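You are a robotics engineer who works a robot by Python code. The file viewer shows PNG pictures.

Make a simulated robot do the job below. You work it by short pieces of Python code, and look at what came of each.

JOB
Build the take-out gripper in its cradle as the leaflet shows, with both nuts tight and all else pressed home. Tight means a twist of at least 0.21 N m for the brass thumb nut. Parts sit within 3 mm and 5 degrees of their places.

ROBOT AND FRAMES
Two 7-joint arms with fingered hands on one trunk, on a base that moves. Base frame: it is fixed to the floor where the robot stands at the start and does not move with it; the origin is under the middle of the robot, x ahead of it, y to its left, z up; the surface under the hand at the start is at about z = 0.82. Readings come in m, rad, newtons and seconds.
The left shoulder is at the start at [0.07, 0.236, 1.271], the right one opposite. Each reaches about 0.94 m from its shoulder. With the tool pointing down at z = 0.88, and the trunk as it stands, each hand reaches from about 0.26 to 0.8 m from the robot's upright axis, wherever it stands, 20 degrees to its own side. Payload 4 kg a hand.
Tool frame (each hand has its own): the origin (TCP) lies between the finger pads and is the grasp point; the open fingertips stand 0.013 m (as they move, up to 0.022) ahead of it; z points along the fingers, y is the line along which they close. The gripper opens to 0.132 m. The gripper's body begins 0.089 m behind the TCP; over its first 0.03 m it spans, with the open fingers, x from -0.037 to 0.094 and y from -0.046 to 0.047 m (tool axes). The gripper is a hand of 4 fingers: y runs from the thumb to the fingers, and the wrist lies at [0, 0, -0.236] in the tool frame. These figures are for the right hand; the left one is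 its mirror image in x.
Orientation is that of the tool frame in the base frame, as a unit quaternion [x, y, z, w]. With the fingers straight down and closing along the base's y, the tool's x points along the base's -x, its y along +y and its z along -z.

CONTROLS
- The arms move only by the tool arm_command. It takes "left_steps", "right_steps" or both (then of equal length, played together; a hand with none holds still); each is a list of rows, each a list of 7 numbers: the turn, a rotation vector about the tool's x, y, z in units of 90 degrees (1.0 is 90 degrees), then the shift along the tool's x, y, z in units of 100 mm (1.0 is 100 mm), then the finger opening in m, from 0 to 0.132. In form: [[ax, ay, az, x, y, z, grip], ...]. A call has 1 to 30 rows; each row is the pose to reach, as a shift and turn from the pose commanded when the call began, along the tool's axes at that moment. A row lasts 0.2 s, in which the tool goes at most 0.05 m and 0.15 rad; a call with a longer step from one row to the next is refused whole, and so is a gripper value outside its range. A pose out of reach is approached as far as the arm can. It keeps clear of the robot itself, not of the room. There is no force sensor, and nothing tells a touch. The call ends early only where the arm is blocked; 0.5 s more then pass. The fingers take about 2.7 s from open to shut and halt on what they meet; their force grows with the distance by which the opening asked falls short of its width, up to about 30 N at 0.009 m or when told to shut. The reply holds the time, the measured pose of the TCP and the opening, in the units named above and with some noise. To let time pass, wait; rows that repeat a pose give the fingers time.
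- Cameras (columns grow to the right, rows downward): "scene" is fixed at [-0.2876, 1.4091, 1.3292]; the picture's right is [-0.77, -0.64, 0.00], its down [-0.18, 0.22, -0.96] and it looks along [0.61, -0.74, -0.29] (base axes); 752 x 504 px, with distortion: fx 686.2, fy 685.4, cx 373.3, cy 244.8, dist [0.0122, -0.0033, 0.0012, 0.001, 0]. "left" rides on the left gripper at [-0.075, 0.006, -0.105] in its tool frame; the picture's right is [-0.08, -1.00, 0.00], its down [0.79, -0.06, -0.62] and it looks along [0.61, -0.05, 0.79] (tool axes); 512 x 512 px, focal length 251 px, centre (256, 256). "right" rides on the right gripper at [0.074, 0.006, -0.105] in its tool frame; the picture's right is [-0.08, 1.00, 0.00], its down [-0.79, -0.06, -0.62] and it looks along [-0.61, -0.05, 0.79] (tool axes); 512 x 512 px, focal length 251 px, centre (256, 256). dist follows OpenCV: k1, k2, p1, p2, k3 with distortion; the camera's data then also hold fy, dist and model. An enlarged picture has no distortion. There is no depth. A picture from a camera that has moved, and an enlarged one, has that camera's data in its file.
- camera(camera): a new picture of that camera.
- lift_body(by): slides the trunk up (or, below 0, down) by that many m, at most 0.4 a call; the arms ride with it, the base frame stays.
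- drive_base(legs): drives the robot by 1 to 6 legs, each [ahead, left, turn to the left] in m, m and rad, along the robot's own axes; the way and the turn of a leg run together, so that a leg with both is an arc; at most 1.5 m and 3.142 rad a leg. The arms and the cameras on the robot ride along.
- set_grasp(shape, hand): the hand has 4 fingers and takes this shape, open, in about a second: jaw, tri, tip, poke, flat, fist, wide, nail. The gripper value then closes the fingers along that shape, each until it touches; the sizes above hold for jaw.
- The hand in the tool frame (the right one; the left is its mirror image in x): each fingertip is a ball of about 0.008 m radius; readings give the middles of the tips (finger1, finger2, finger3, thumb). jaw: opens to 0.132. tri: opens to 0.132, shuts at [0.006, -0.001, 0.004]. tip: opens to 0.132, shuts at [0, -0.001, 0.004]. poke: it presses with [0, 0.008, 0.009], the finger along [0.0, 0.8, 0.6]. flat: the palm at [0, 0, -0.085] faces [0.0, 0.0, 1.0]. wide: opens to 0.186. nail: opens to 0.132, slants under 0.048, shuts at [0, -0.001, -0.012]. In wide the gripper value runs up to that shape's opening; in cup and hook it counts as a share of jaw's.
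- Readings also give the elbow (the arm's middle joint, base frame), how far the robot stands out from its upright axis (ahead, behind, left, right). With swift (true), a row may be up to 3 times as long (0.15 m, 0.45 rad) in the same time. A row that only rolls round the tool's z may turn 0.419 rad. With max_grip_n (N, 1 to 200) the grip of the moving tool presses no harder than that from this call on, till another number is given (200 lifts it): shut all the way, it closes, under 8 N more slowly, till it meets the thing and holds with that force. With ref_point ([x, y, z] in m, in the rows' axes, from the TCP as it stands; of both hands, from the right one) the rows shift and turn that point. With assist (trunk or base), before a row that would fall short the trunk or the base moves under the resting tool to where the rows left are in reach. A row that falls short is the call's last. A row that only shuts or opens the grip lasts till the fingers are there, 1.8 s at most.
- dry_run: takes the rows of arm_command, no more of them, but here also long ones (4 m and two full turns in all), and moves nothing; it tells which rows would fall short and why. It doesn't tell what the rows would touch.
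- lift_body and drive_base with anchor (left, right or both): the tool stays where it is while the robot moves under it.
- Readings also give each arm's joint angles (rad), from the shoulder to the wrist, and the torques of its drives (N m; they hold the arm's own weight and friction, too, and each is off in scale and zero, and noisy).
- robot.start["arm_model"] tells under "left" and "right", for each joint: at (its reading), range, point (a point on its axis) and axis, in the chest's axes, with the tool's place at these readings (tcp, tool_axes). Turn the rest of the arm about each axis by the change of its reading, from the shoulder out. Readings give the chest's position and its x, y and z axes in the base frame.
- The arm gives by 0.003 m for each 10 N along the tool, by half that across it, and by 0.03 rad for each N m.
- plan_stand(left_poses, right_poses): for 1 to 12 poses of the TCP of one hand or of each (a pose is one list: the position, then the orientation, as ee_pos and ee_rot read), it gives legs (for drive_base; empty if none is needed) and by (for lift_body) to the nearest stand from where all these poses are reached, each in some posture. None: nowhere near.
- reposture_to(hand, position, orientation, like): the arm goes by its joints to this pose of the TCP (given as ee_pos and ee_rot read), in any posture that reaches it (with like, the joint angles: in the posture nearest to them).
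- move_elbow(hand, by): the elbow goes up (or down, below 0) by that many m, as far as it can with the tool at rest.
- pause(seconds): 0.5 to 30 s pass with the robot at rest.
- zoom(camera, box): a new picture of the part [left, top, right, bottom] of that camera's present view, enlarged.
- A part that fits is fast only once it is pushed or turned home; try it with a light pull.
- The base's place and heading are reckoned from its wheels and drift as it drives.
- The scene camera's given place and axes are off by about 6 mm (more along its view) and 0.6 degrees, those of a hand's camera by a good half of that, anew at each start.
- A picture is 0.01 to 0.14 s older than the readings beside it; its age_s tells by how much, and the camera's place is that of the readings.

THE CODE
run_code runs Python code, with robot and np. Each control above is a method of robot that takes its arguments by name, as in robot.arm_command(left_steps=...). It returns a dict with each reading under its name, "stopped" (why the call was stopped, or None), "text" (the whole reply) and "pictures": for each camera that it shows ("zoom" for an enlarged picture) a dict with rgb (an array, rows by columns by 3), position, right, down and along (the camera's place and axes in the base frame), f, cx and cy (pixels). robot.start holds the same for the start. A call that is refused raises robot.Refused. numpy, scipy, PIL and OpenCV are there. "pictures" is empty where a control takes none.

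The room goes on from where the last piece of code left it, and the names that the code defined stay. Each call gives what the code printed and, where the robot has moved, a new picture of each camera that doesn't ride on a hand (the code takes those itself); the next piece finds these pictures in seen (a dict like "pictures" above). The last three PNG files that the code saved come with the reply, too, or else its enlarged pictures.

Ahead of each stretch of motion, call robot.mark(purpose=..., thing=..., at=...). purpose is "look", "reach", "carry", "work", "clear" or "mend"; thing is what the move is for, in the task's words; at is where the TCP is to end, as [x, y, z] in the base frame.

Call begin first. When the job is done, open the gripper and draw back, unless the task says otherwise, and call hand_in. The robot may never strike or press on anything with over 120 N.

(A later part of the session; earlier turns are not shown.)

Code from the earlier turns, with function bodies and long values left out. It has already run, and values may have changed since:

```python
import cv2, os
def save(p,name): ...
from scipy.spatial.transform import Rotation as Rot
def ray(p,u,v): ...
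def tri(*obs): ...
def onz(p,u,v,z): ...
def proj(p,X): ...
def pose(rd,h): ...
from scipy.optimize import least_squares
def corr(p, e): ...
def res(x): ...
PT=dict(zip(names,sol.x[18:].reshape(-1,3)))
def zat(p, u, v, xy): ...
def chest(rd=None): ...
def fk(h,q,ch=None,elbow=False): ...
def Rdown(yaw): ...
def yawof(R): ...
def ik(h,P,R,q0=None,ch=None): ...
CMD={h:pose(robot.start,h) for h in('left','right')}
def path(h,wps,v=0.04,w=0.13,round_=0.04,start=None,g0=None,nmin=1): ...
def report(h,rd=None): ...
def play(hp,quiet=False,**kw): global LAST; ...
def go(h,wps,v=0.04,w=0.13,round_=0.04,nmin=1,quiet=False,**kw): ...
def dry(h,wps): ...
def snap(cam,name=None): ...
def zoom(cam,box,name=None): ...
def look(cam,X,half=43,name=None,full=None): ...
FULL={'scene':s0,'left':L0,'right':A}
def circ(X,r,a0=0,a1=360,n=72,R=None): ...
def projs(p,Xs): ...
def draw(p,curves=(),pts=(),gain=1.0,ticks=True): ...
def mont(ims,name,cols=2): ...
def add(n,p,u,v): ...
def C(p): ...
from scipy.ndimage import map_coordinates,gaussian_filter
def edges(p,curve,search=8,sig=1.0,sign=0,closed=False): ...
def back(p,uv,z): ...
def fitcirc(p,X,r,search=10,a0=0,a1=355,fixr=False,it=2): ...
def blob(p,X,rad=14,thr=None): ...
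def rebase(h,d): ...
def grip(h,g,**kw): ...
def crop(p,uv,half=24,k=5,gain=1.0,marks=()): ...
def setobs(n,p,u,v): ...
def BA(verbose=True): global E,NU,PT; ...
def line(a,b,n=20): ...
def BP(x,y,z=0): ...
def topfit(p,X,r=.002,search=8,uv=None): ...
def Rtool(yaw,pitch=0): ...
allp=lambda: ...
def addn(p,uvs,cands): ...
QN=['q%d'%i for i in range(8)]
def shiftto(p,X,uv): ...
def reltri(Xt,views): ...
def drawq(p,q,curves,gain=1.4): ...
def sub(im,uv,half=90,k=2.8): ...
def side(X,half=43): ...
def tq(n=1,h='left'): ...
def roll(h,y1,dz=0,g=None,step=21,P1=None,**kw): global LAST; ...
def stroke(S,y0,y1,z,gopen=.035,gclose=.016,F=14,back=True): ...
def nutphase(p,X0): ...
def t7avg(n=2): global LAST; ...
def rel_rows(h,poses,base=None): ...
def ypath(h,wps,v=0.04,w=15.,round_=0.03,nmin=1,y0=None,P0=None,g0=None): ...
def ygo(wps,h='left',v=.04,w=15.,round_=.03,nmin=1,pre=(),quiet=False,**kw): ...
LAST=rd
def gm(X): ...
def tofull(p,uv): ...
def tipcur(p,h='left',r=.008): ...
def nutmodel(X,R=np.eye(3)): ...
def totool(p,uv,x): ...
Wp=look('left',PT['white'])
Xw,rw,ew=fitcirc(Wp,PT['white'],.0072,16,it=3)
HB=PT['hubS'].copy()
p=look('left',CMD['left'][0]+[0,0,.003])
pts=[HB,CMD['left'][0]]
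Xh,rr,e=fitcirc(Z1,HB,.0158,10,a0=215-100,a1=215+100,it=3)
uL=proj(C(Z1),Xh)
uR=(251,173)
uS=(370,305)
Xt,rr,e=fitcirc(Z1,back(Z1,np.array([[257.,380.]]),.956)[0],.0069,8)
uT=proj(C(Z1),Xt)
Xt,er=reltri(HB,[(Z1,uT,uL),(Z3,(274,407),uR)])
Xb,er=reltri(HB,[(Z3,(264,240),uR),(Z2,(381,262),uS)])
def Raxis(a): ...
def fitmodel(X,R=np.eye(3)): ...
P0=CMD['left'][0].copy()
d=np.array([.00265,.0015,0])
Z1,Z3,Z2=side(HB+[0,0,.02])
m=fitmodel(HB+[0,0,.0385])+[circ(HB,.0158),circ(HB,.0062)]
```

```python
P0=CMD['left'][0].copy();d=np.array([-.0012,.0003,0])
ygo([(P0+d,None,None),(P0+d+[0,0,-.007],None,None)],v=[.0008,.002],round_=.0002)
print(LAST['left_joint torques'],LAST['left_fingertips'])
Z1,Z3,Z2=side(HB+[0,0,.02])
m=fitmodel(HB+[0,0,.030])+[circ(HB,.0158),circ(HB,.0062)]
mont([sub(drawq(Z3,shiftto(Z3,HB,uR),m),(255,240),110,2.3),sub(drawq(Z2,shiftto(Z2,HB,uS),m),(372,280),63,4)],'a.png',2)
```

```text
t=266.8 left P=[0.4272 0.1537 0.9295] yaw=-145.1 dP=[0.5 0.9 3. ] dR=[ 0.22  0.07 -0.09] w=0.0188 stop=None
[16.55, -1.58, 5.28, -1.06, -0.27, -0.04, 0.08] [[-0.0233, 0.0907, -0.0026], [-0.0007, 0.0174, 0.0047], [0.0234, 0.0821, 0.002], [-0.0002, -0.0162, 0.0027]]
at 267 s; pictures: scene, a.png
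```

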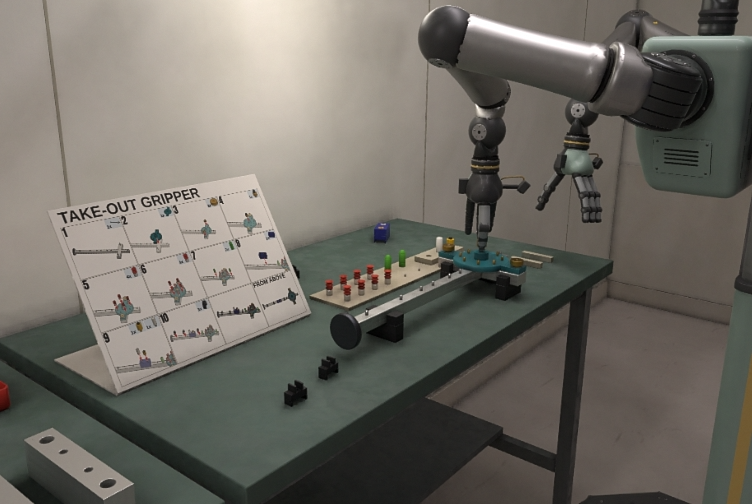

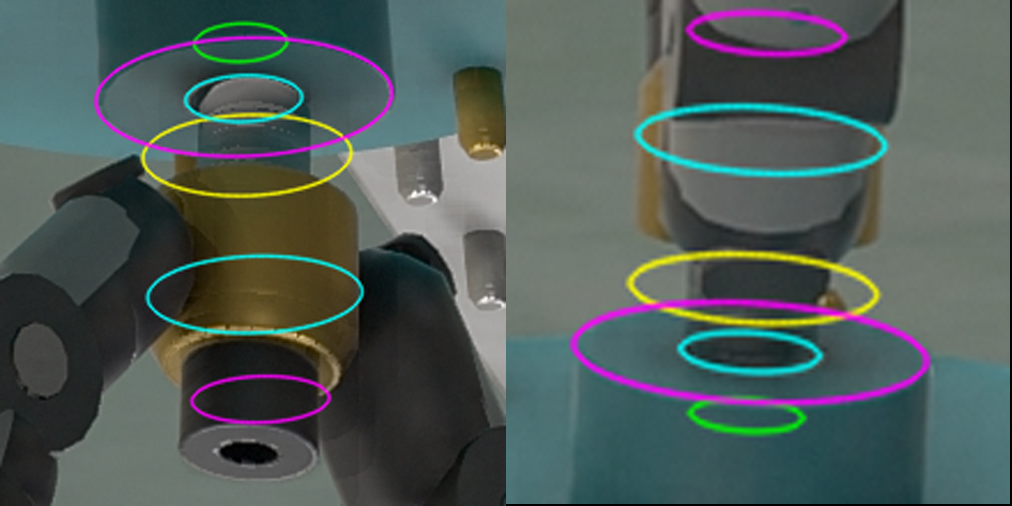

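```python
Z1=look('left',CMD['left'][0]+[0,0,-.012],48)
mont([drawq(Z1,Z1,[],1.5),sub(drawq(Z3,Z3,[],1.5),(255,205),64,4),sub(drawq(Z2,Z2,[],1.5),(372,290),43,6)],'a.png',3)
Xh,rr,e=fitcirc(Z1,HB,.0158,14,a0=215-80,a1=215+80,it=3,fixr=True);P,Rm=pose(LAST,'left');print('hub in tool',Rm.T@(Xh-P),e)
Xt,rr,e=fitcirc(Z1,P+[0,0,.0105]+Rm@[-.0014,.001,0],.0069,25,it=3);print('top in tool',Rm.T@(Xt-P),rr,e)
```

```text
hub in tool [-0.0056  0.0006  0.0253] 0.09360778921162771
top in tool [-0.0001  0.002  -0.0105] 0.006862442670907551 0.13543728150728462
at 267 s; pictures: a.png
```

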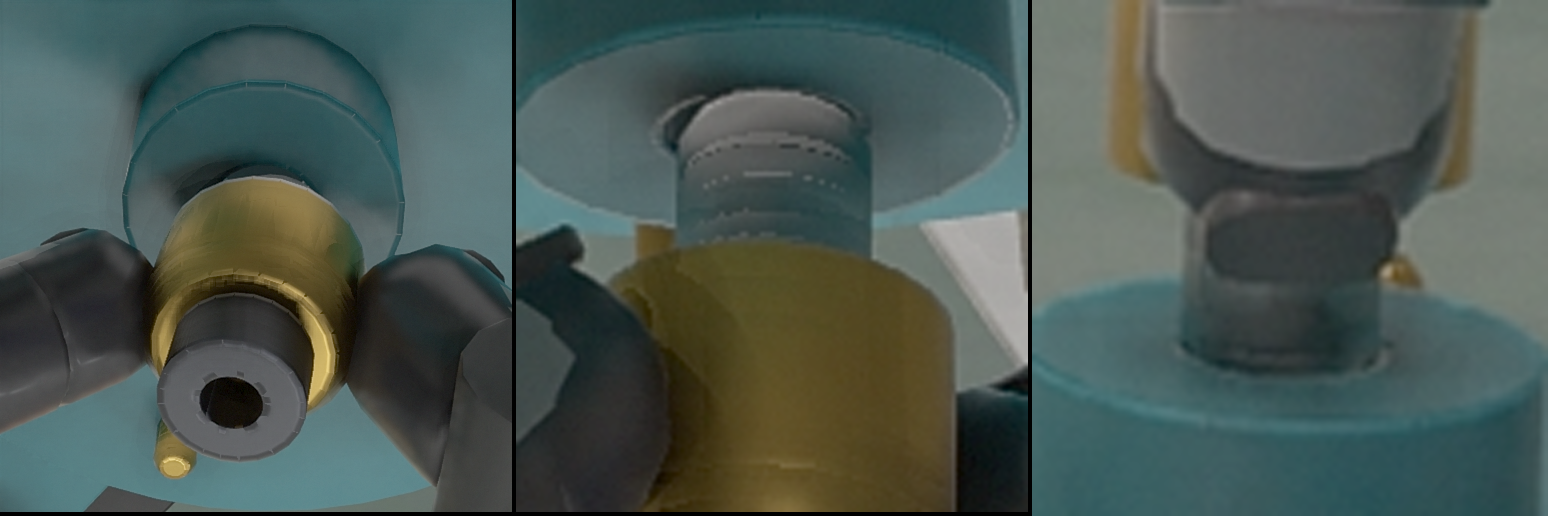

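```python
robot.mark(purpose='mend',thing='centre fitting',at=[HB[0],HB[1],.919])
P0=CMD['left'][0].copy()
ygo([(P0+[0,0,.007],None,None)],v=.002,max_grip_n=12,nmin=6)
print(LAST['left_joint torques'],LAST['left_fingertips'])
Z1,Z3,Z2=side(HB+[0,0,.02]);Z1=look('left',CMD['left'][0]+[0,0,-.012],48)
mont([drawq(Z1,Z1,[],1.5),drawq(Z3,Z3,[],1.5),drawq(Z2,Z2,[],1.5)[:,120:632]],'a.png',3)
```

```text
t=268.6 left P=[0.4259 0.1529 0.9334] yaw=-145.1 dP=[-0.8  0.1 -0.1] dR=[ 0.18  0.18 -0.09] w=0.0182 stop=None
[19.32, -1.57, 7.29, -1.2, 0.06, -0.05, 0.13] [[-0.0233, 0.088, -0.0008], [-0.0007, 0.0174, 0.0047], [0.0237, 0.078, 0.0033], [-0.0002, -0.0162, 0.0027]]
at 269 s; pictures: scene, a.png
```

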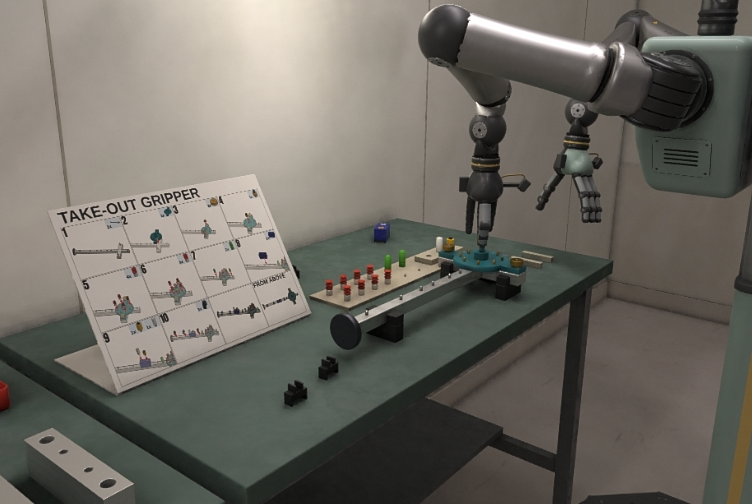

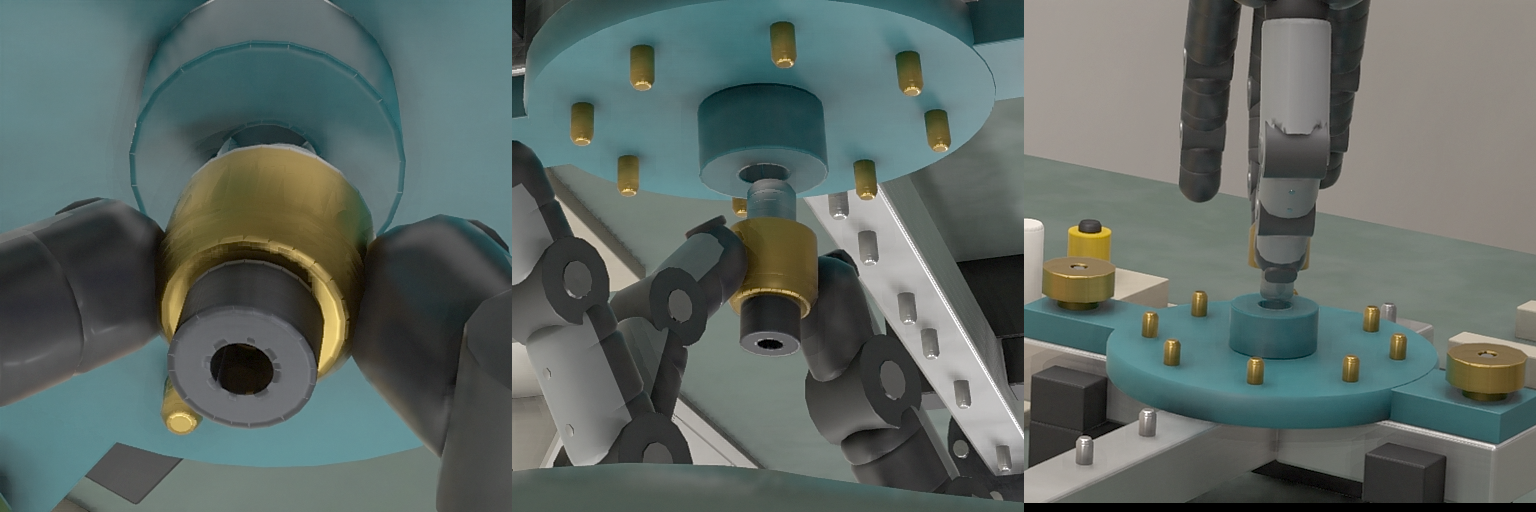

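```python
def Raxis(a):
    a=np.asarray(a,float);a=a/np.linalg.norm(a);v=np.cross([0,0,1.],a);s=np.linalg.norm(v)
    return np.eye(3) if s<1e-9 else Rot.from_rotvec(v/s*np.arctan2(s,a[2])).as_matrix()
def handcaps(rd,h='left'):
    P,Rm=pose(rd,h);T=np.array(rd[h+'_fingertips'])*1000;cap=[]
    f=T[1];t=T[3]
    def chain(pts,rs):
        for a,b,r in zip(pts[:-1],pts[1:],rs): cap.append((P+Rm@np.array(a)/1000,P+Rm@np.array(b)/1000,r/1000))
    def finger(f):
        y=f[1];dip=[f[0],np.interp(y,[1,18,25,78,100],[19,35,42,70,79]),np.interp(y,[1,25,78,100],[-13.5,-12.6,-19,-28])]
        pip=[f[0],np.interp(y,[1,18,25,78,100],[37,46,50,56,61]),np.interp(y,[1,25,78,100],[-41,-44,-50,-55])]
        chain([f,dip,pip,[f[0],33,-85]],[9,11.5,12])
    for k in range(3): finger(T[k])
    y=-t[1];chain([t,[0,-np.interp(y,[12,19,33,76],[23.5,27,40,68]),-18.5],[0,-np.interp(y,[12,19,33,76],[45,46,52.5,58]),-45],[0,-28,-85]],[11,14,15])
    return cap
def occluded(q,X,cap,marg=.0008):
    o=q['position'];D=X-o;L=np.linalg.norm(D,axis=1);D=D/L[:,None];bad=np.zeros(len(X),bool)
    for a,b,r in cap:
        for s in np.linspace(0,1,9):
            c=a+(b-a)*s-o;t=D@c;dist=np.sqrt(np.maximum(c@c-t*t,0));bad|=(dist<r+marg)&(t<L+.6*r)
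    return bad
def rev_edges(q,B,Rb,prof,top=True,step=3.,shape=(512,512)):
    """outline points of a body of revolution (prof: (z,r) in mm): body coords and image normals"""
    prof=np.array(prof,float)/1000;a=np.radians(np.arange(0,360,3.));cs=np.c_[np.cos(a),np.sin(a)]
    zs=[]
    for (z0,r0),(z1,r1) in zip(prof[:-1],prof[1:]):
        n=max(1,int(np.hypot(z1-z0,r1-r0)/.0005));zs+=[(z0+(z1-z0)*k/n,r0+(r1-r0)*k/n) for k in range(n)]
    zs.append(tuple(prof[-1]))
    Xb=np.array([np.c_[cs*r,np.full(len(a),z)] for z,r in zs]);uv=projs(q,Xb.reshape(-1,3)@Rb.T+B).reshape(len(zs),-1,2)
    lo=uv.reshape(-1,2).min(0)-6;K=3;sz=np.minimum(((uv.reshape(-1,2).max(0)+6-lo)*K).astype(int),3000);M=np.zeros(sz[::-1],np.uint8)
    for i in range(len(zs)-1): cv2.fillConvexPoly(M,cv2.convexHull(np.round((np.r_[uv[i],uv[i+1]]-lo)*K).astype(np.int32)),1)
    Dm=cv2.distanceTransform(M,cv2.DIST_L2,3);Sm=gaussian_filter(M.astype(np.float32),K*1.2);gy,gx=np.gradient(Sm)
    U=uv.reshape(-1,2);ij=np.clip(np.round((U-lo)*K).astype(int),0,sz-1);dd=Dm[ij[:,1],ij[:,0]];idx=np.where(dd<=1.6)[0];idx=idx[np.argsort(dd[idx])]
    _,k=np.unique(np.floor(U[idx]/step).astype(int),axis=0,return_index=True);idx=idx[k]
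    N=-np.c_[gx[ij[idx,1],ij[idx,0]],gy[ij[idx,1],ij[idx,0]]];N/=np.linalg.norm(N,axis=1)[:,None]+1e-9
    X=Xb.reshape(-1,3)[idx]
    if top:
        u=uv[-1];t=np.roll(u,-1,0)-np.roll(u,1,0);n=np.c_[t[:,1],-t[:,0]];n/=np.linalg.norm(n,axis=1)[:,None]
        m=dd.reshape(len(zs),-1)[-1]>4;sk=max(1,int(step/np.linalg.norm(t,axis=1).mean()*2));m&=np.arange(len(m))%sk==0
        X=np.r_[X,Xb[-1][m]];N=np.r_[N,n[m]]
    return X,N
def search(p,uv,n,S,sig=.8):
    if 'sm' not in p: p['sm']=gaussian_filter(np.sqrt(p['rgb'].astype(np.float32)/255),(sig,sig,0))
    s=np.arange(-S-1,S+1.01,.25);pts=uv[:,None]+s[None,:,None]*n[:,None]
    I=np.stack([map_coordinates(p['sm'][...,k],[pts[...,1]-.5,pts[...,0]-.5],order=1,mode='nearest') for k in range(3)],-1)
    g=np.linalg.norm(I[:,8:]-I[:,:-8],axis=-1);g=gaussian_filter(g,(0,1.5));sc=s[4:-4];gw=g*np.exp(-.5*(sc/(1.1*S))**2)
    k=gw.argmax(1);gm=g[np.arange(len(k)),k];H,W=p['rgb'].shape[:2]
    w=np.clip((gm-.015)/.06,0,1)*(k>0)*(k<len(sc)-1)*(uv[:,0]>3)*(uv[:,0]<W-3)*(uv[:,1]>3)*(uv[:,1]<H-3)
    return sc[k],w
def qshift(q,d):
    q=dict(q);q['position']=q['position']-q['right']*d[0]-q['down']*d[1];return q
def hidden_by(q,X,bodies):
    cap=[]
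    for B,Rb,prof in bodies:
        pr=np.array(prof,float)/1000;r=pr[:,1].max();cap.append((B+Rb[:,2]*min(pr[0,0]+r*.6,pr[-1,0]/2),B+Rb[:,2]*max(pr[-1,0]-r*.6,pr[-1,0]/2),r*1.1))
    return occluded(q,X,cap,.0005) if cap else np.zeros(len(X),bool)
def register(p,statics,cap=(),bodies=(),S0=None):
    """shift the camera sideways so that the fixed bodies' outlines fit"""
    q=C(p);d=np.zeros(2);rng=np.linalg.norm(statics[0][0]-q['position']);pxm=q['f']/rng
    def pts(qq):
        Xs=[];Ns=[]
        for B,prof in statics:
            u=proj(qq,B)
            if not(-60<u[0]<p['rgb'].shape[1]+60 and -60<u[1]<p['rgb'].shape[0]+60): continue
            X,N=rev_edges(qq,B,np.eye(3),prof);ok=X[:,2]>.0015+prof[0][0]/1000;X=X+B;ok&=~occluded(qq,X,cap)&~hidden_by(qq,X,bodies);Xs.append(X[ok]);Ns.append(N[ok])
        return np.concatenate(Xs),np.concatenate(Ns)
    X,N=pts(q);uv=projs(q,X)
    # coarse: best whole shift by summed edge strength
    if 'sm' not in p: p['sm']=gaussian_filter(np.sqrt(p['rgb'].astype(np.float32)/255),(.8,.8,0))
    G=[np.gradient(gaussian_filter(p['sm'][...,k],max(.5,pxm*.00012))) for k in range(3)];Rg=(S0 or .0025)*pxm;best=(-1,0,0);H,W=p['rgb'].shape[:2]
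    for du in np.linspace(-Rg,Rg,21):
        for dv in np.linspace(-Rg,Rg,21):
            j=np.clip((uv[:,0]+du).astype(int),0,W-1);i=np.clip((uv[:,1]+dv).astype(int),0,H-1)
            s=np.minimum(np.sqrt(sum((g[1][i,j]*N[:,0]+g[0][i,j]*N[:,1])**2 for g in G)),.03).sum()
            if s>best[0]: best=(s,du,dv)
    d=np.array(best[1:])/pxm
    for S in(max(2.5,.0005*pxm),max(2,.0003*pxm)):
        qq=qshift(q,d);uv=projs(qq,X);o,w=search(p,uv,N,S);tgt=uv+o[:,None]*N
        s=least_squares(lambda x:((projs(qshift(q,x),X)-tgt)*N).sum(1)*w,d,loss='cauchy',f_scale=1.,x_scale=1e-3);d=s.x
    return qshift(q,d),d,float(np.median(np.abs(s.fun[w>.3]))),int((w>.3).sum())
def fitrev(views,B,axis,prof,cap,Ss=(.002,.0012,.0007,.0004),tiltsig=.15,zmin=None,extra=None):
    """views: (picture, camera). Returns foot point and axis."""
    B=np.array(B,float);B0=B.copy();t=np.array(axis[:2])/axis[2];hm=prof[-1][0]/2000
    for S in Ss:
        Rb=Raxis([*t,1]);data=[]
        for p,q in views:
            X,N=rev_edges(q,B,Rb,prof);Xw=X@Rb.T+B;ok=~occluded(q,Xw,cap)
            if zmin is not None: ok&=Xw[:,2]>zmin
            if extra: ok&=~hidden_by(q,Xw,extra)
            X,N,Xw=X[ok],N[ok],Xw[ok]
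            if len(X)<3: continue
            pxm=q['f']/np.linalg.norm(B-q['position']);uv=projs(q,Xw);o,w=search(p,uv,N,max(2,S*pxm));data.append((q,X,N,uv+o[:,None]*N,w,pxm))
        def f(x):
            Rb=Raxis([x[3]*50,x[4]*50,1]);r=[((projs(q,X@Rb.T+x[:3])-tg)*N).sum(1)*w/max(1,pxm*.00015) for q,X,N,tg,w,pxm in data]
            return np.concatenate(r+[x[3:]*50/tiltsig,(x[:3]-B0)/.004])
        s=least_squares(f,np.r_[B,t/50],loss='cauchy',f_scale=max(1,S*1500),x_scale=1e-3);B=s.x[:3];t=s.x[3:]*50
    return B,np.array([*t,1])/np.linalg.norm([*t,1]),round(float(np.median(np.abs(s.fun[np.abs(s.fun)>1e-9]))),2)
def showfit(views,bodies,ctr,half,cap=(),size=400,name='a.png',gain=1.4):
    ims=[]
    for p,q in views:
        pxm=q['f']/np.linalg.norm(ctr-q['position']);k=size/(2*half*pxm);u=proj(q,ctr);M=np.array([[k,0,size/2-k*u[0]+(k-1)/2],[0,k,size/2-k*u[1]+(k-1)/2]])
        im=cv2.warpAffine(np.clip(255*(p['rgb']/255.)**(1/gain),0,255).astype(np.uint8),M,(size,size),flags=cv2.INTER_CUBIC if k>1 else cv2.INTER_AREA)
        for i,(B,Rb,prof) in enumerate(bodies):
            X,N=rev_edges(q,B,Rb,prof,step=max(2,6/k));Xw=X@Rb.T+B;Xw=Xw[~occluded(q,Xw,cap,-.001)]
            for a in (projs(q,Xw)-u)*k+size/2: cv2.circle(im,(int(a[0]*16-8),int(a[1]*16-8)),14,(0,255,255) if i else (255,0,255),-1,cv2.LINE_AA,4)
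        ims.append(im)
    if name: mont(ims,name,len(ims))
    return ims
P_FIT=[(0,4.9),(1.5,6),(12,6),(12,10.3),(12.7,11),(25.5,11),(27.5,9.8),(27.5,7),(36,7)]
P_HUB=[(0,16),(15.6,16),(16,15.7)]
P_PIN5=[(0,2.8),(7.8,2.8),(9,1.8)]
P_PIN6=[(0,3),(7.8,3),(9,1.9)]
def plate_statics(skip=()):
    return [(PT['hubS']-[0,0,.016],P_HUB)]+[(PT[n]-[0,0,.009],P_PIN5) for n in QN if n not in skip]
BA(False)
print([PT[n] for n in QN],PT['hubS']);HB=PT['hubS'].copy()
cap=handcaps(LAST);B0=HB+[-.001,.001,.003];body=[(B0,np.eye(3),P_FIT)]
V=[]
for p in(Z1,Z3,Z2):
    q,d,e,n=register(p,plate_statics(),cap,body);print(p['cam'],d*1000,e,n);V.append((p,q))
B,ax_,e=fitrev(V,B0,[.05,-.07,1],P_FIT,cap);print((B-HB)*1000,np.degrees(ax_[:2]),e)
showfit(V,[(B,Raxis(ax_),P_FIT)]+[(b,np.eye(3),pr) for b,pr in plate_statics()],HB+[0,0,.012],.028,cap,500);
```

```text
big green2 right 0.0 [5.8 2.1]
[array([0.4671, 0.1688, 0.8972]), array([0.4426, 0.1933, 0.8972]), array([0.4082, 0.1931, 0.8971]), array([0.384 , 0.1686, 0.8972]), array([0.3837, 0.1343, 0.8972]), array([0.4082, 0.1101, 0.8972]), array([0.4425, 0.1099, 0.8972]), array([0.4672, 0.1344, 0.8972])] [0.4254 0.1513 0.9043]
left [0.8788 1.1453] 0.6255018510218018 142
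right [0.3394 0.6839] 0.5221639282571795 370
scene [-0.8253  0.5086] 0.36506653183633814 247
[-1.3248  1.8576  2.8738] [ 2.9152 -5.683 ] 0.55
at 269 s; pictures: a.png
```

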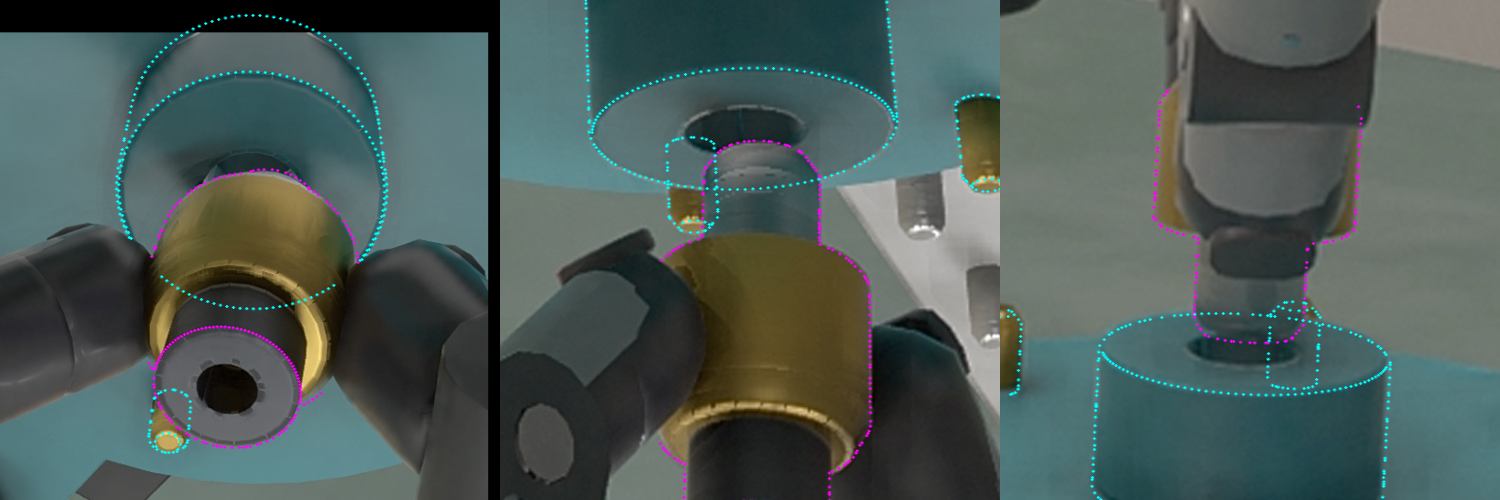

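```python
OFFS=np.array([.0001,.0002,-.0002])
def aim(B,axis,T,k=.5,tiltk=1.,h='left'):
    """commanded pose that takes the held part's foot B (axis) to T, upright"""
    Rc=Rot.from_rotvec(-tiltk*Rot.from_matrix(Raxis(axis)).as_rotvec()).as_matrix()
    Pe=CMD[h][0]+k*(pose(LAST,h)[0]-CMD[h][0]-OFFS)
    return np.asarray(T)+Rc@(Pe-B),Rc@CMD[h][1]
def measure(B0,axis0,prof,statics,ctr,half=.028,show=True,zmin=None,size=400,Ss=(.002,.0012,.0007,.0004),cams=('left','right','scene'),extra=None,name='a.png',tiltsig=.15):
    FULL['right']=snap('right');FULL['left']=snap('left');cap=handcaps(LAST);V=[]
    for c in cams:
        if c=='left':
            us=np.array([proj(C(FULL['left']),x) for x in(statics[0][0],B0+[0,0,prof[-1][0]/1000])]);u=us.mean(0);hf=max(45,abs(us[0,1]-us[1,1])/2+26);p=zoom('left',[u[0]-hf,u[1]-hf,u[0]+hf,u[1]+hf])
        else: p=look(c,ctr,43 if c=='right' else 42)
        try:
            q,d,e,n=register(p,statics,cap,[(B0,np.eye(3),prof)]);V.append((p,q))
            if e>.9 or n<25 or np.linalg.norm(d)>.0025: print('  weak',c,np.round(d*1000,1),round(e,2),n)
        except Exception as ex: print('  no',c,repr(ex)[:60])
    B,a,e=fitrev(V,B0,axis0,prof,cap,Ss=Ss,zmin=zmin,extra=extra,tiltsig=tiltsig)
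    global VV;VV=V
    if show: showfit(V,[(B,Raxis(a),prof)]+[(b,np.eye(3),pr) for b,pr in statics[:1]],ctr,half,cap,size,name)
    return B,a,e
P,R=aim(B,ax_,HB+[0,0,.0022])
go('left',[(P,R,None)],v=.0015,w=.03,nmin=5)
B,ax_,e=measure(HB+[0,0,.0022],[0,0,1],P_FIT,plate_statics(),HB+[0,0,.012]);print((B-HB)*1000,np.degrees(ax_[:2]),e)
```

```text
t=270.1 left P=[0.4275 0.1535 0.9326] yaw=-144.9 dP=[ 1.3  0.  -0.3] dR=[0.1  0.08 0.09] w=0.0182 stop=None
[ 0.6246 -1.1143  1.7821] [-0.5867  0.5676] 0.59
at 270 s; pictures: scene, a.png
```

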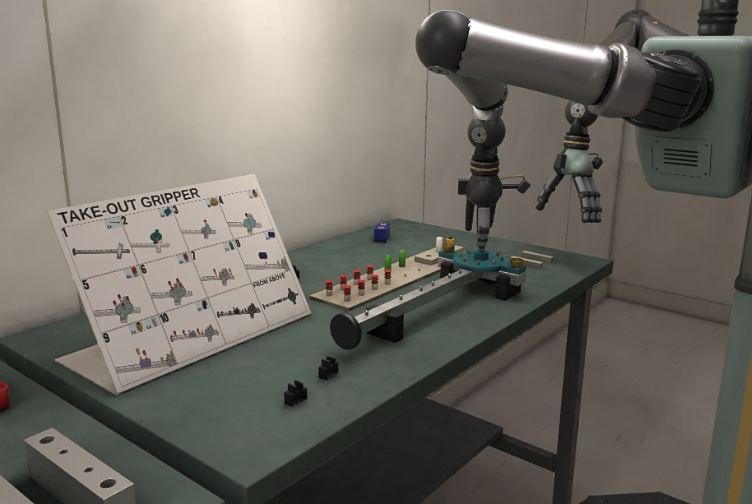

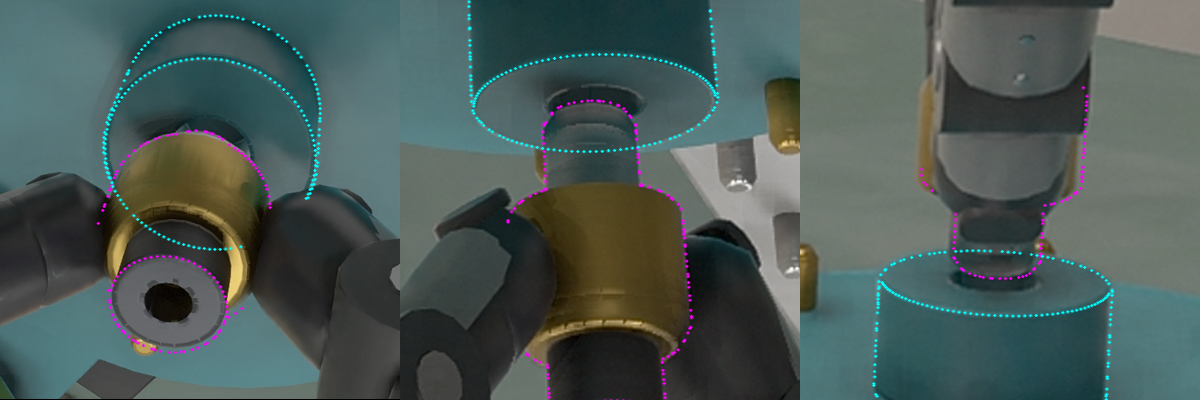

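```python
p0=FULL['left']['position'].copy();print(snap('left')['position']-p0)
B,ax_,e=measure(B,ax_,P_FIT,plate_statics(),HB+[0,0,.012],show=False);print((B-HB)*1000,np.degrees(ax_[:2]),e)
LAST=robot.pause(seconds=.5);report('left')
B,ax_,e=measure(B,ax_,P_FIT,plate_statics(),HB+[0,0,.012]);print((B-HB)*1000,np.degrees(ax_[:2]),e)
```

```text
[0. 0. 0.]
[ 0.6175 -1.1071  1.7348] [-0.5702  0.7291] 0.59
t=270.6 left P=[0.4273 0.1535 0.9325] yaw=-144.9 dP=[ 1.1  0.  -0.4] dR=[0.1  0.08 0.09] w=0.0182 stop=None
[ 0.613  -1.1102  1.646 ] [-0.5352  0.6816] 0.59
at 271 s; pictures: scene, a.png
```

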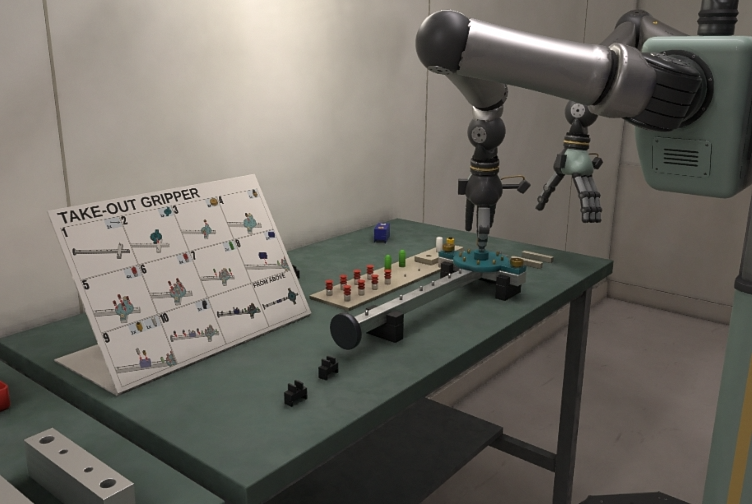

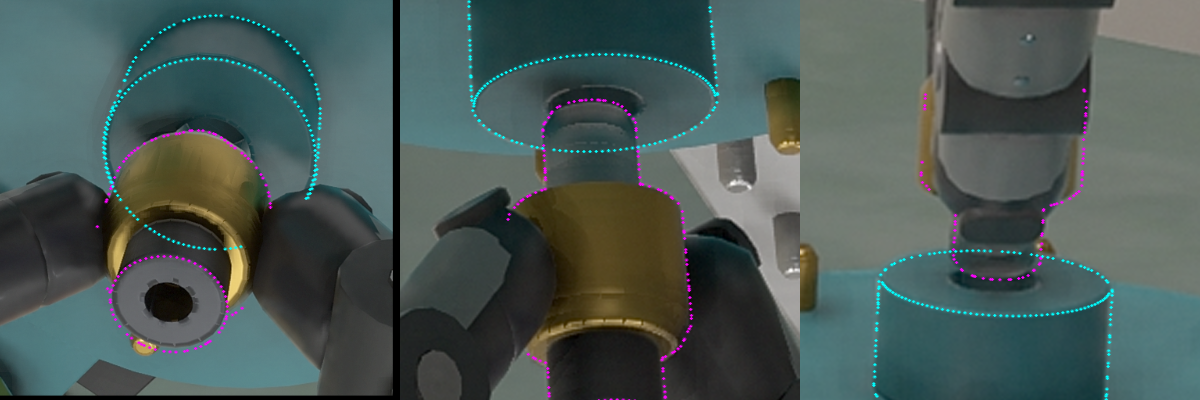

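```python
def fitrev(views,B,axis,prof,cap,Ss=(.002,.0012,.0007,.0004),tiltsig=.15,zmin=None,extra=None,anchor=None):
    B=np.array(B,float);B0=B.copy();t=np.array(axis[:2])/axis[2];dep=0.
    def mv(p,q,dp):
        if p['cam']!='left' or anchor is None: return q
        q=dict(q);u=anchor-q['position'];q['position']=q['position']-u/np.linalg.norm(u)*dp;return q
    for S in Ss:
        Rb=Raxis([*t,1]);data=[]
        for p,q0 in views:
            q=mv(p,q0,dep);X,N=rev_edges(q,B,Rb,prof);Xw=X@Rb.T+B;ok=~occluded(q,Xw,cap,.0003 if p['cam']!='left' else -.0005)
            if zmin is not None: ok&=Xw[:,2]>zmin
            if extra: ok&=~hidden_by(q,Xw,extra)
            X,N,Xw=X[ok],N[ok],Xw[ok]
            if len(X)<3: continue
            pxm=q['f']/np.linalg.norm(B-q['position']);uv=projs(q,Xw);o,w=search(p,uv,N,max(2,S*pxm));data.append((p,q0,X,N,uv+o[:,None]*N,w,pxm))
        def f(x):
            Rb=Raxis([x[3]*50,x[4]*50,1]);r=[((projs(mv(p,q,x[5]),X@Rb.T+x[:3])-tg)*N).sum(1)*w/max(1,pxm*.00015) for p,q,X,N,tg,w,pxm in data]
            return np.concatenate(r+[x[3:5]*50/tiltsig,(x[:3]-B0)/.004,[x[5]/.0008]])
        s=least_squares(f,np.r_[B,t/50,dep],loss='cauchy',f_scale=max(1,S*1500),x_scale=1e-3);B=s.x[:3];t=s.x[3:5]*50;dep=s.x[5]
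    for i,(p,q) in enumerate(views): views[i]=(p,mv(p,q,dep))
    return B,np.array([*t,1])/np.linalg.norm([*t,1]),round(float(np.median(np.abs(s.fun[np.abs(s.fun)>1e-9]))),2)
def measure(B0,axis0,prof,statics,ctr,half=.028,show=True,zmin=None,size=400,Ss=(.002,.0012,.0007,.0004),cams=('left','right','scene'),extra=None,name='a.png',tiltsig=.15):
    FULL['right']=snap('right');FULL['left']=snap('left');cap=handcaps(LAST);V=[];anc=statics[0][0]+[0,0,statics[0][1][-1][0]/1000]
    for c in cams:
        if c=='left':
            us=np.array([proj(C(FULL['left']),x) for x in(statics[0][0],B0+[0,0,prof[-1][0]/1000])]);u=us.mean(0);hf=max(45,abs(us[0,1]-us[1,1])/2+26);p=zoom('left',[u[0]-hf,u[1]-hf,u[0]+hf,u[1]+hf])
        else: p=look(c,ctr,43 if c=='right' else 42)
        try:
            q,d,e,n=register(p,statics,cap,[(B0,np.eye(3),prof)]+list(extra or []));V.append((p,q))
            if e>.9 or n<25 or np.linalg.norm(d)>.0025: print('  weak',c,np.round(d*1000,1),round(e,2),n)
        except Exception as ex: print('  no',c,repr(ex)[:60])
    B,a,e=fitrev(V,B0,axis0,prof,cap,Ss=Ss,zmin=zmin,extra=extra,tiltsig=tiltsig,anchor=anc)
    global VV;VV=V
    if show: showfit(V,[(B,Raxis(a),prof)]+[(b,np.eye(3),pr) for b,pr in statics[:1]],ctr,half,cap,size,name)
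    return B,a,e
B,ax_,e=measure(B,ax_,P_FIT,plate_statics(),HB+[0,0,.012],show=False);print((B-HB)*1000,np.degrees(ax_[:2]),e)
d=(HB-B)*.8;d[2]=0
go('left',[(CMD['left'][0]+d,None,None)],v=.0006,nmin=3)
B,ax_,e=measure(HB+[0,0,.0017],[0,0,1],P_FIT,plate_statics(),HB+[0,0,.012]);print((B-HB)*1000,np.degrees(ax_[:2]),e)
```

```text
[ 0.4461 -1.284   1.6885] [0.0435 0.961 ] 0.54
t=271.3 left P=[0.4259 0.1539 0.9322] yaw=-144.9 dP=[ 0.  -0.6 -0.7] dR=[0.1  0.08 0.09] w=0.0182 stop=None
  weak left [1.3 2.8] 0.69 118
[-0.1093 -0.693   2.6336] [0.0522 0.7662] 0.47
at 271 s; pictures: scene, a.png
```

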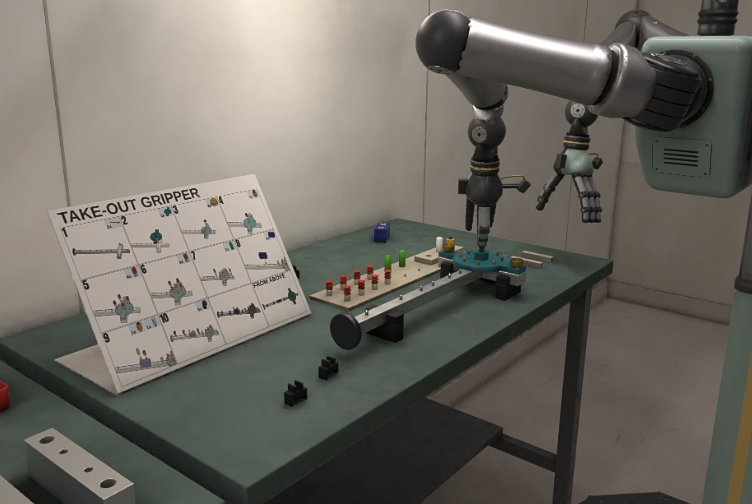

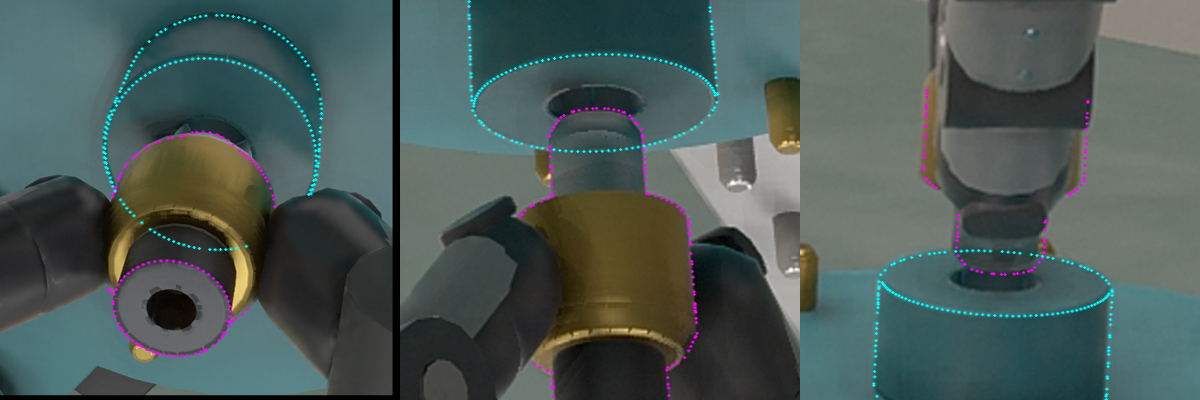

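```python
go('left',[(CMD['left'][0]+[0,0,-.0065],None,None)],v=.0012)
print(LAST['left_joint torques'],LAST['left_fingertips'])
B,ax_,e=measure(HB+[0,0,-.003],[0,0,1],P_FIT,plate_statics(),HB+[0,0,.012],zmin=HB[2]+.002,Ss=(.004,.002,.001,.0005));print((B-HB)*1000,np.degrees(ax_[:2]),e)
```

```text
t=272.8 left P=[0.4264 0.1551 0.9272] yaw=-144.9 dP=[0.5 0.6 0.8] dR=[0.1  0.08 0.09] w=0.0182 stop=None
[18.16, -1.92, 6.93, -0.37, 0.04, -0.09, 0.13] [[-0.0233, 0.088, -0.0008], [-0.0007, 0.0174, 0.0047], [0.0237, 0.078, 0.0033], [-0.0002, -0.0162, 0.0027]]
[-0.4114  0.0183 -3.8813] [0.8928 1.5255] 0.44
at 273 s; pictures: scene, a.png
```

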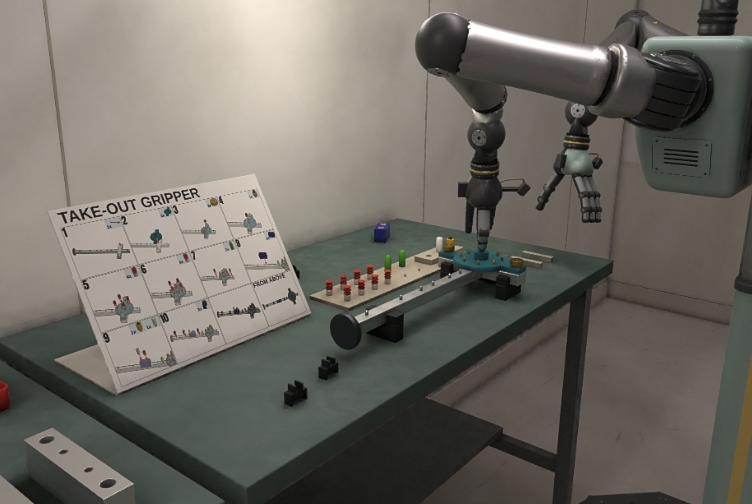

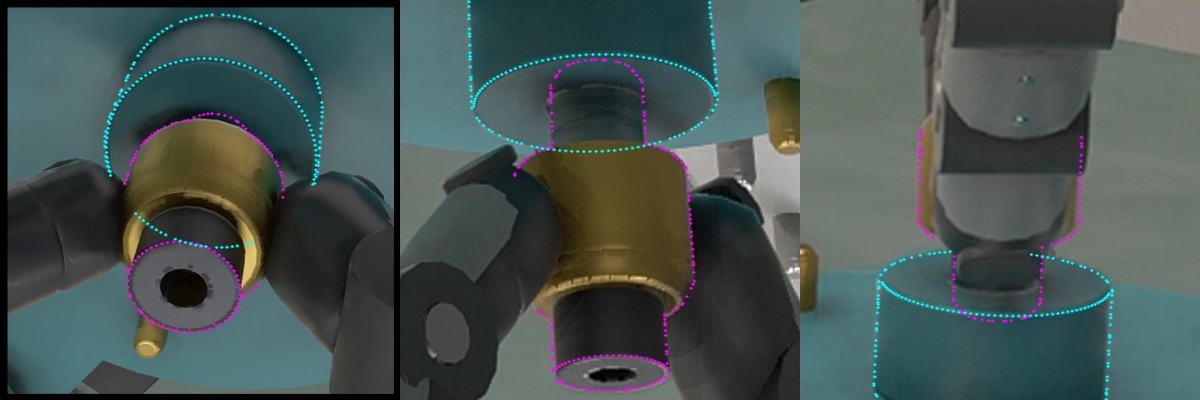

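```python
robot.mark(purpose='work',thing='centre fitting',at=[HB[0],HB[1],.917])
go('left',[(CMD['left'][0]+[0,0,-.011],None,None)],v=.002,max_grip_n=22)
print(LAST['left_joint torques'],LAST['left_fingertips'])
B,ax_,e=measure(HB+[0,0,-.011],[0,0,1],P_FIT,plate_statics(),HB+[0,0,.008],zmin=HB[2]+.002,Ss=(.004,.002,.001,.0005));print((B-HB)*1000,np.degrees(ax_[:2]),e)
```

```text
t=274.5 left P=[0.426  0.1543 0.9173] yaw=-144.9 dP=[ 0.1 -0.2  1.9] dR=[ 0.13 -0.03  0.1 ] w=0.0181 stop=None
[15.85, -0.54, 4.79, -1.08, -0.21, -0.41, 0.09] [[-0.0228, 0.0853, 0.0009], [-0.0007, 0.0174, 0.0047], [0.0237, 0.078, 0.0033], [-0.0001, -0.0158, 0.0025]]
  weak left [-0.6  1.6] 0.94 130
[ -0.5712  -0.4499 -11.9442] [1.3787 0.8463] 0.39
at 275 s; pictures: scene, a.png
```

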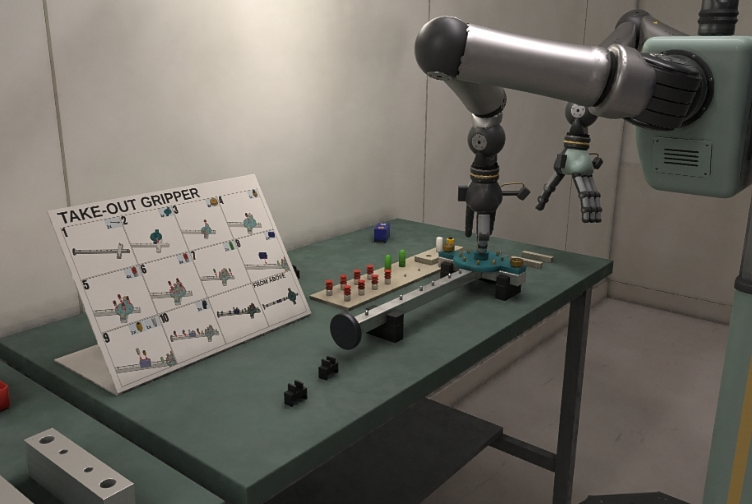

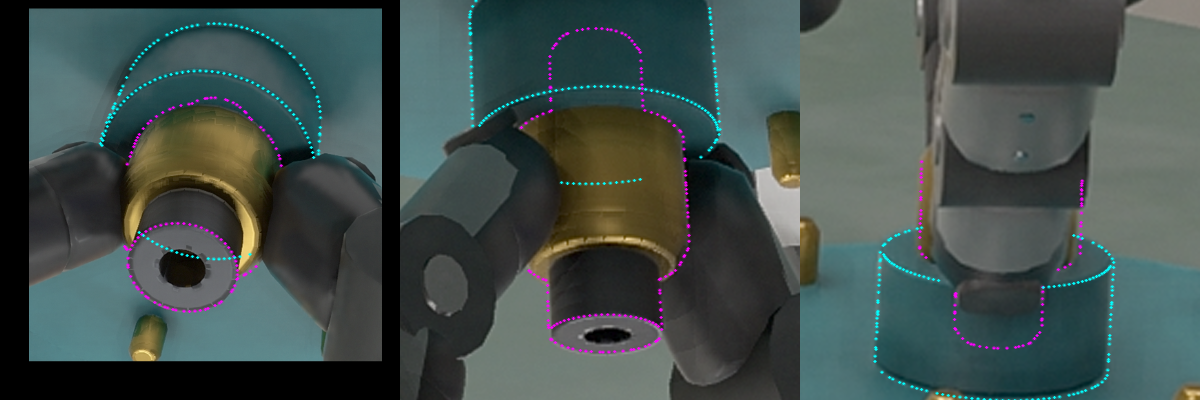

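```python
def depth(prof,T,statics,ctr,**kw):
    B,a,e=measure(T,[0,0,1],prof,statics,ctr,Ss=(.002,.001,.0005),**kw);print('  foot',np.round((B-T)*1000,2),np.round(np.degrees(a[:2]),1),e,'tq',LAST['left_joint torques'][:4]);return B
P0=CMD['left'][0].copy()
go('left',[(P0+[0,0,-.0035],None,None)],v=.0015)
depth(P_FIT,HB+[0,0,-.012],plate_statics(),HB+[0,0,.008],zmin=HB[2]+.002,show=False)
go('left',[(P0+[0,0,.0035],None,None)],v=.002)
depth(P_FIT,HB+[0,0,-.012],plate_statics(),HB+[0,0,.008],zmin=HB[2]+.002);
```

```text
t=275.4 left P=[0.4259 0.1544 0.9168] yaw=-145.0 dP=[ 0.  -0.1  4.9] dR=[ 0.02 -0.07 -0.01] w=0.0184 stop=None
  foot [-0.56 -1.3   0.12] [1.2 2.2] 0.46 tq [13.68, -0.68, 3.7, -1.62]
t=276.6 left P=[0.4263 0.1549 0.918 ] yaw=-144.9 dP=[ 0.4  0.4 -0.9] dR=[0.1  0.08 0.09] w=0.0180 stop=None
  weak left [1.7 0.2] 1.03 157
  foot [-0.72 -0.35 -0.22] [1.8 0.7] 0.38 tq [18.56, -0.73, 7.21, -0.01]
at 277 s; pictures: scene, a.png
```

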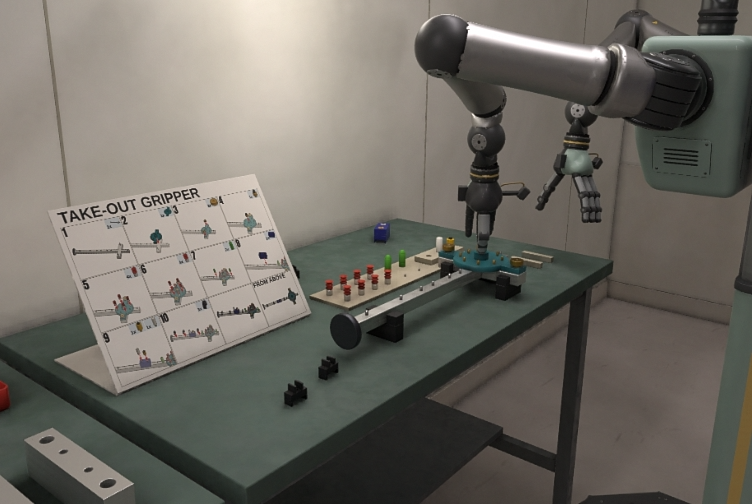

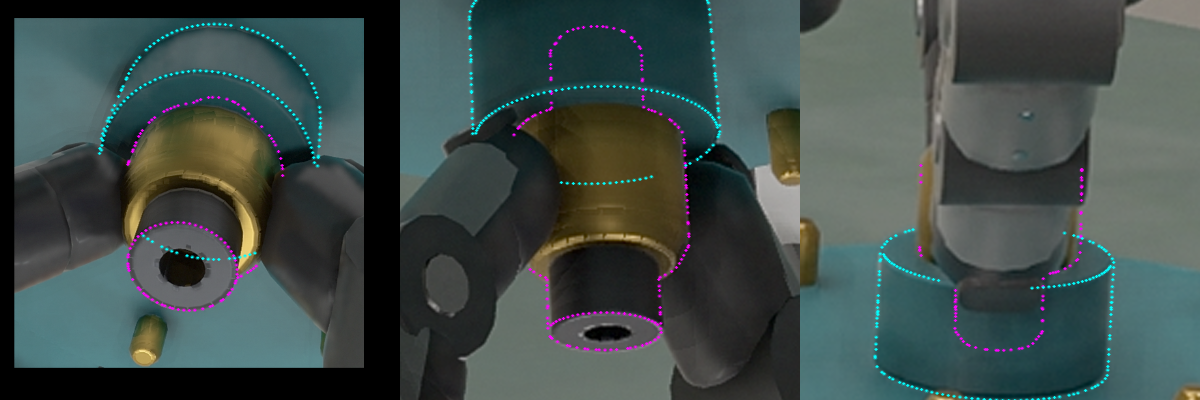

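```python
go('left',[(CMD['left'][0]+[0,0,.002],None,None)],v=.001)
depth(P_FIT,HB+[0,0,-.012],plate_statics(),HB+[0,0,.008],zmin=HB[2]+.002);
```

```text
t=277.5 left P=[0.4263 0.1549 0.9184] yaw=-144.9 dP=[ 0.4  0.4 -2.5] dR=[0.1  0.08 0.09] w=0.0179 stop=None
  weak left [1.9 0.2] 1.0 153
  foot [-0.6  -0.5   0.09] [1.4 0.9] 0.39 tq [20.0, -0.69, 7.51, 0.46]
at 278 s; pictures: scene, a.png
```

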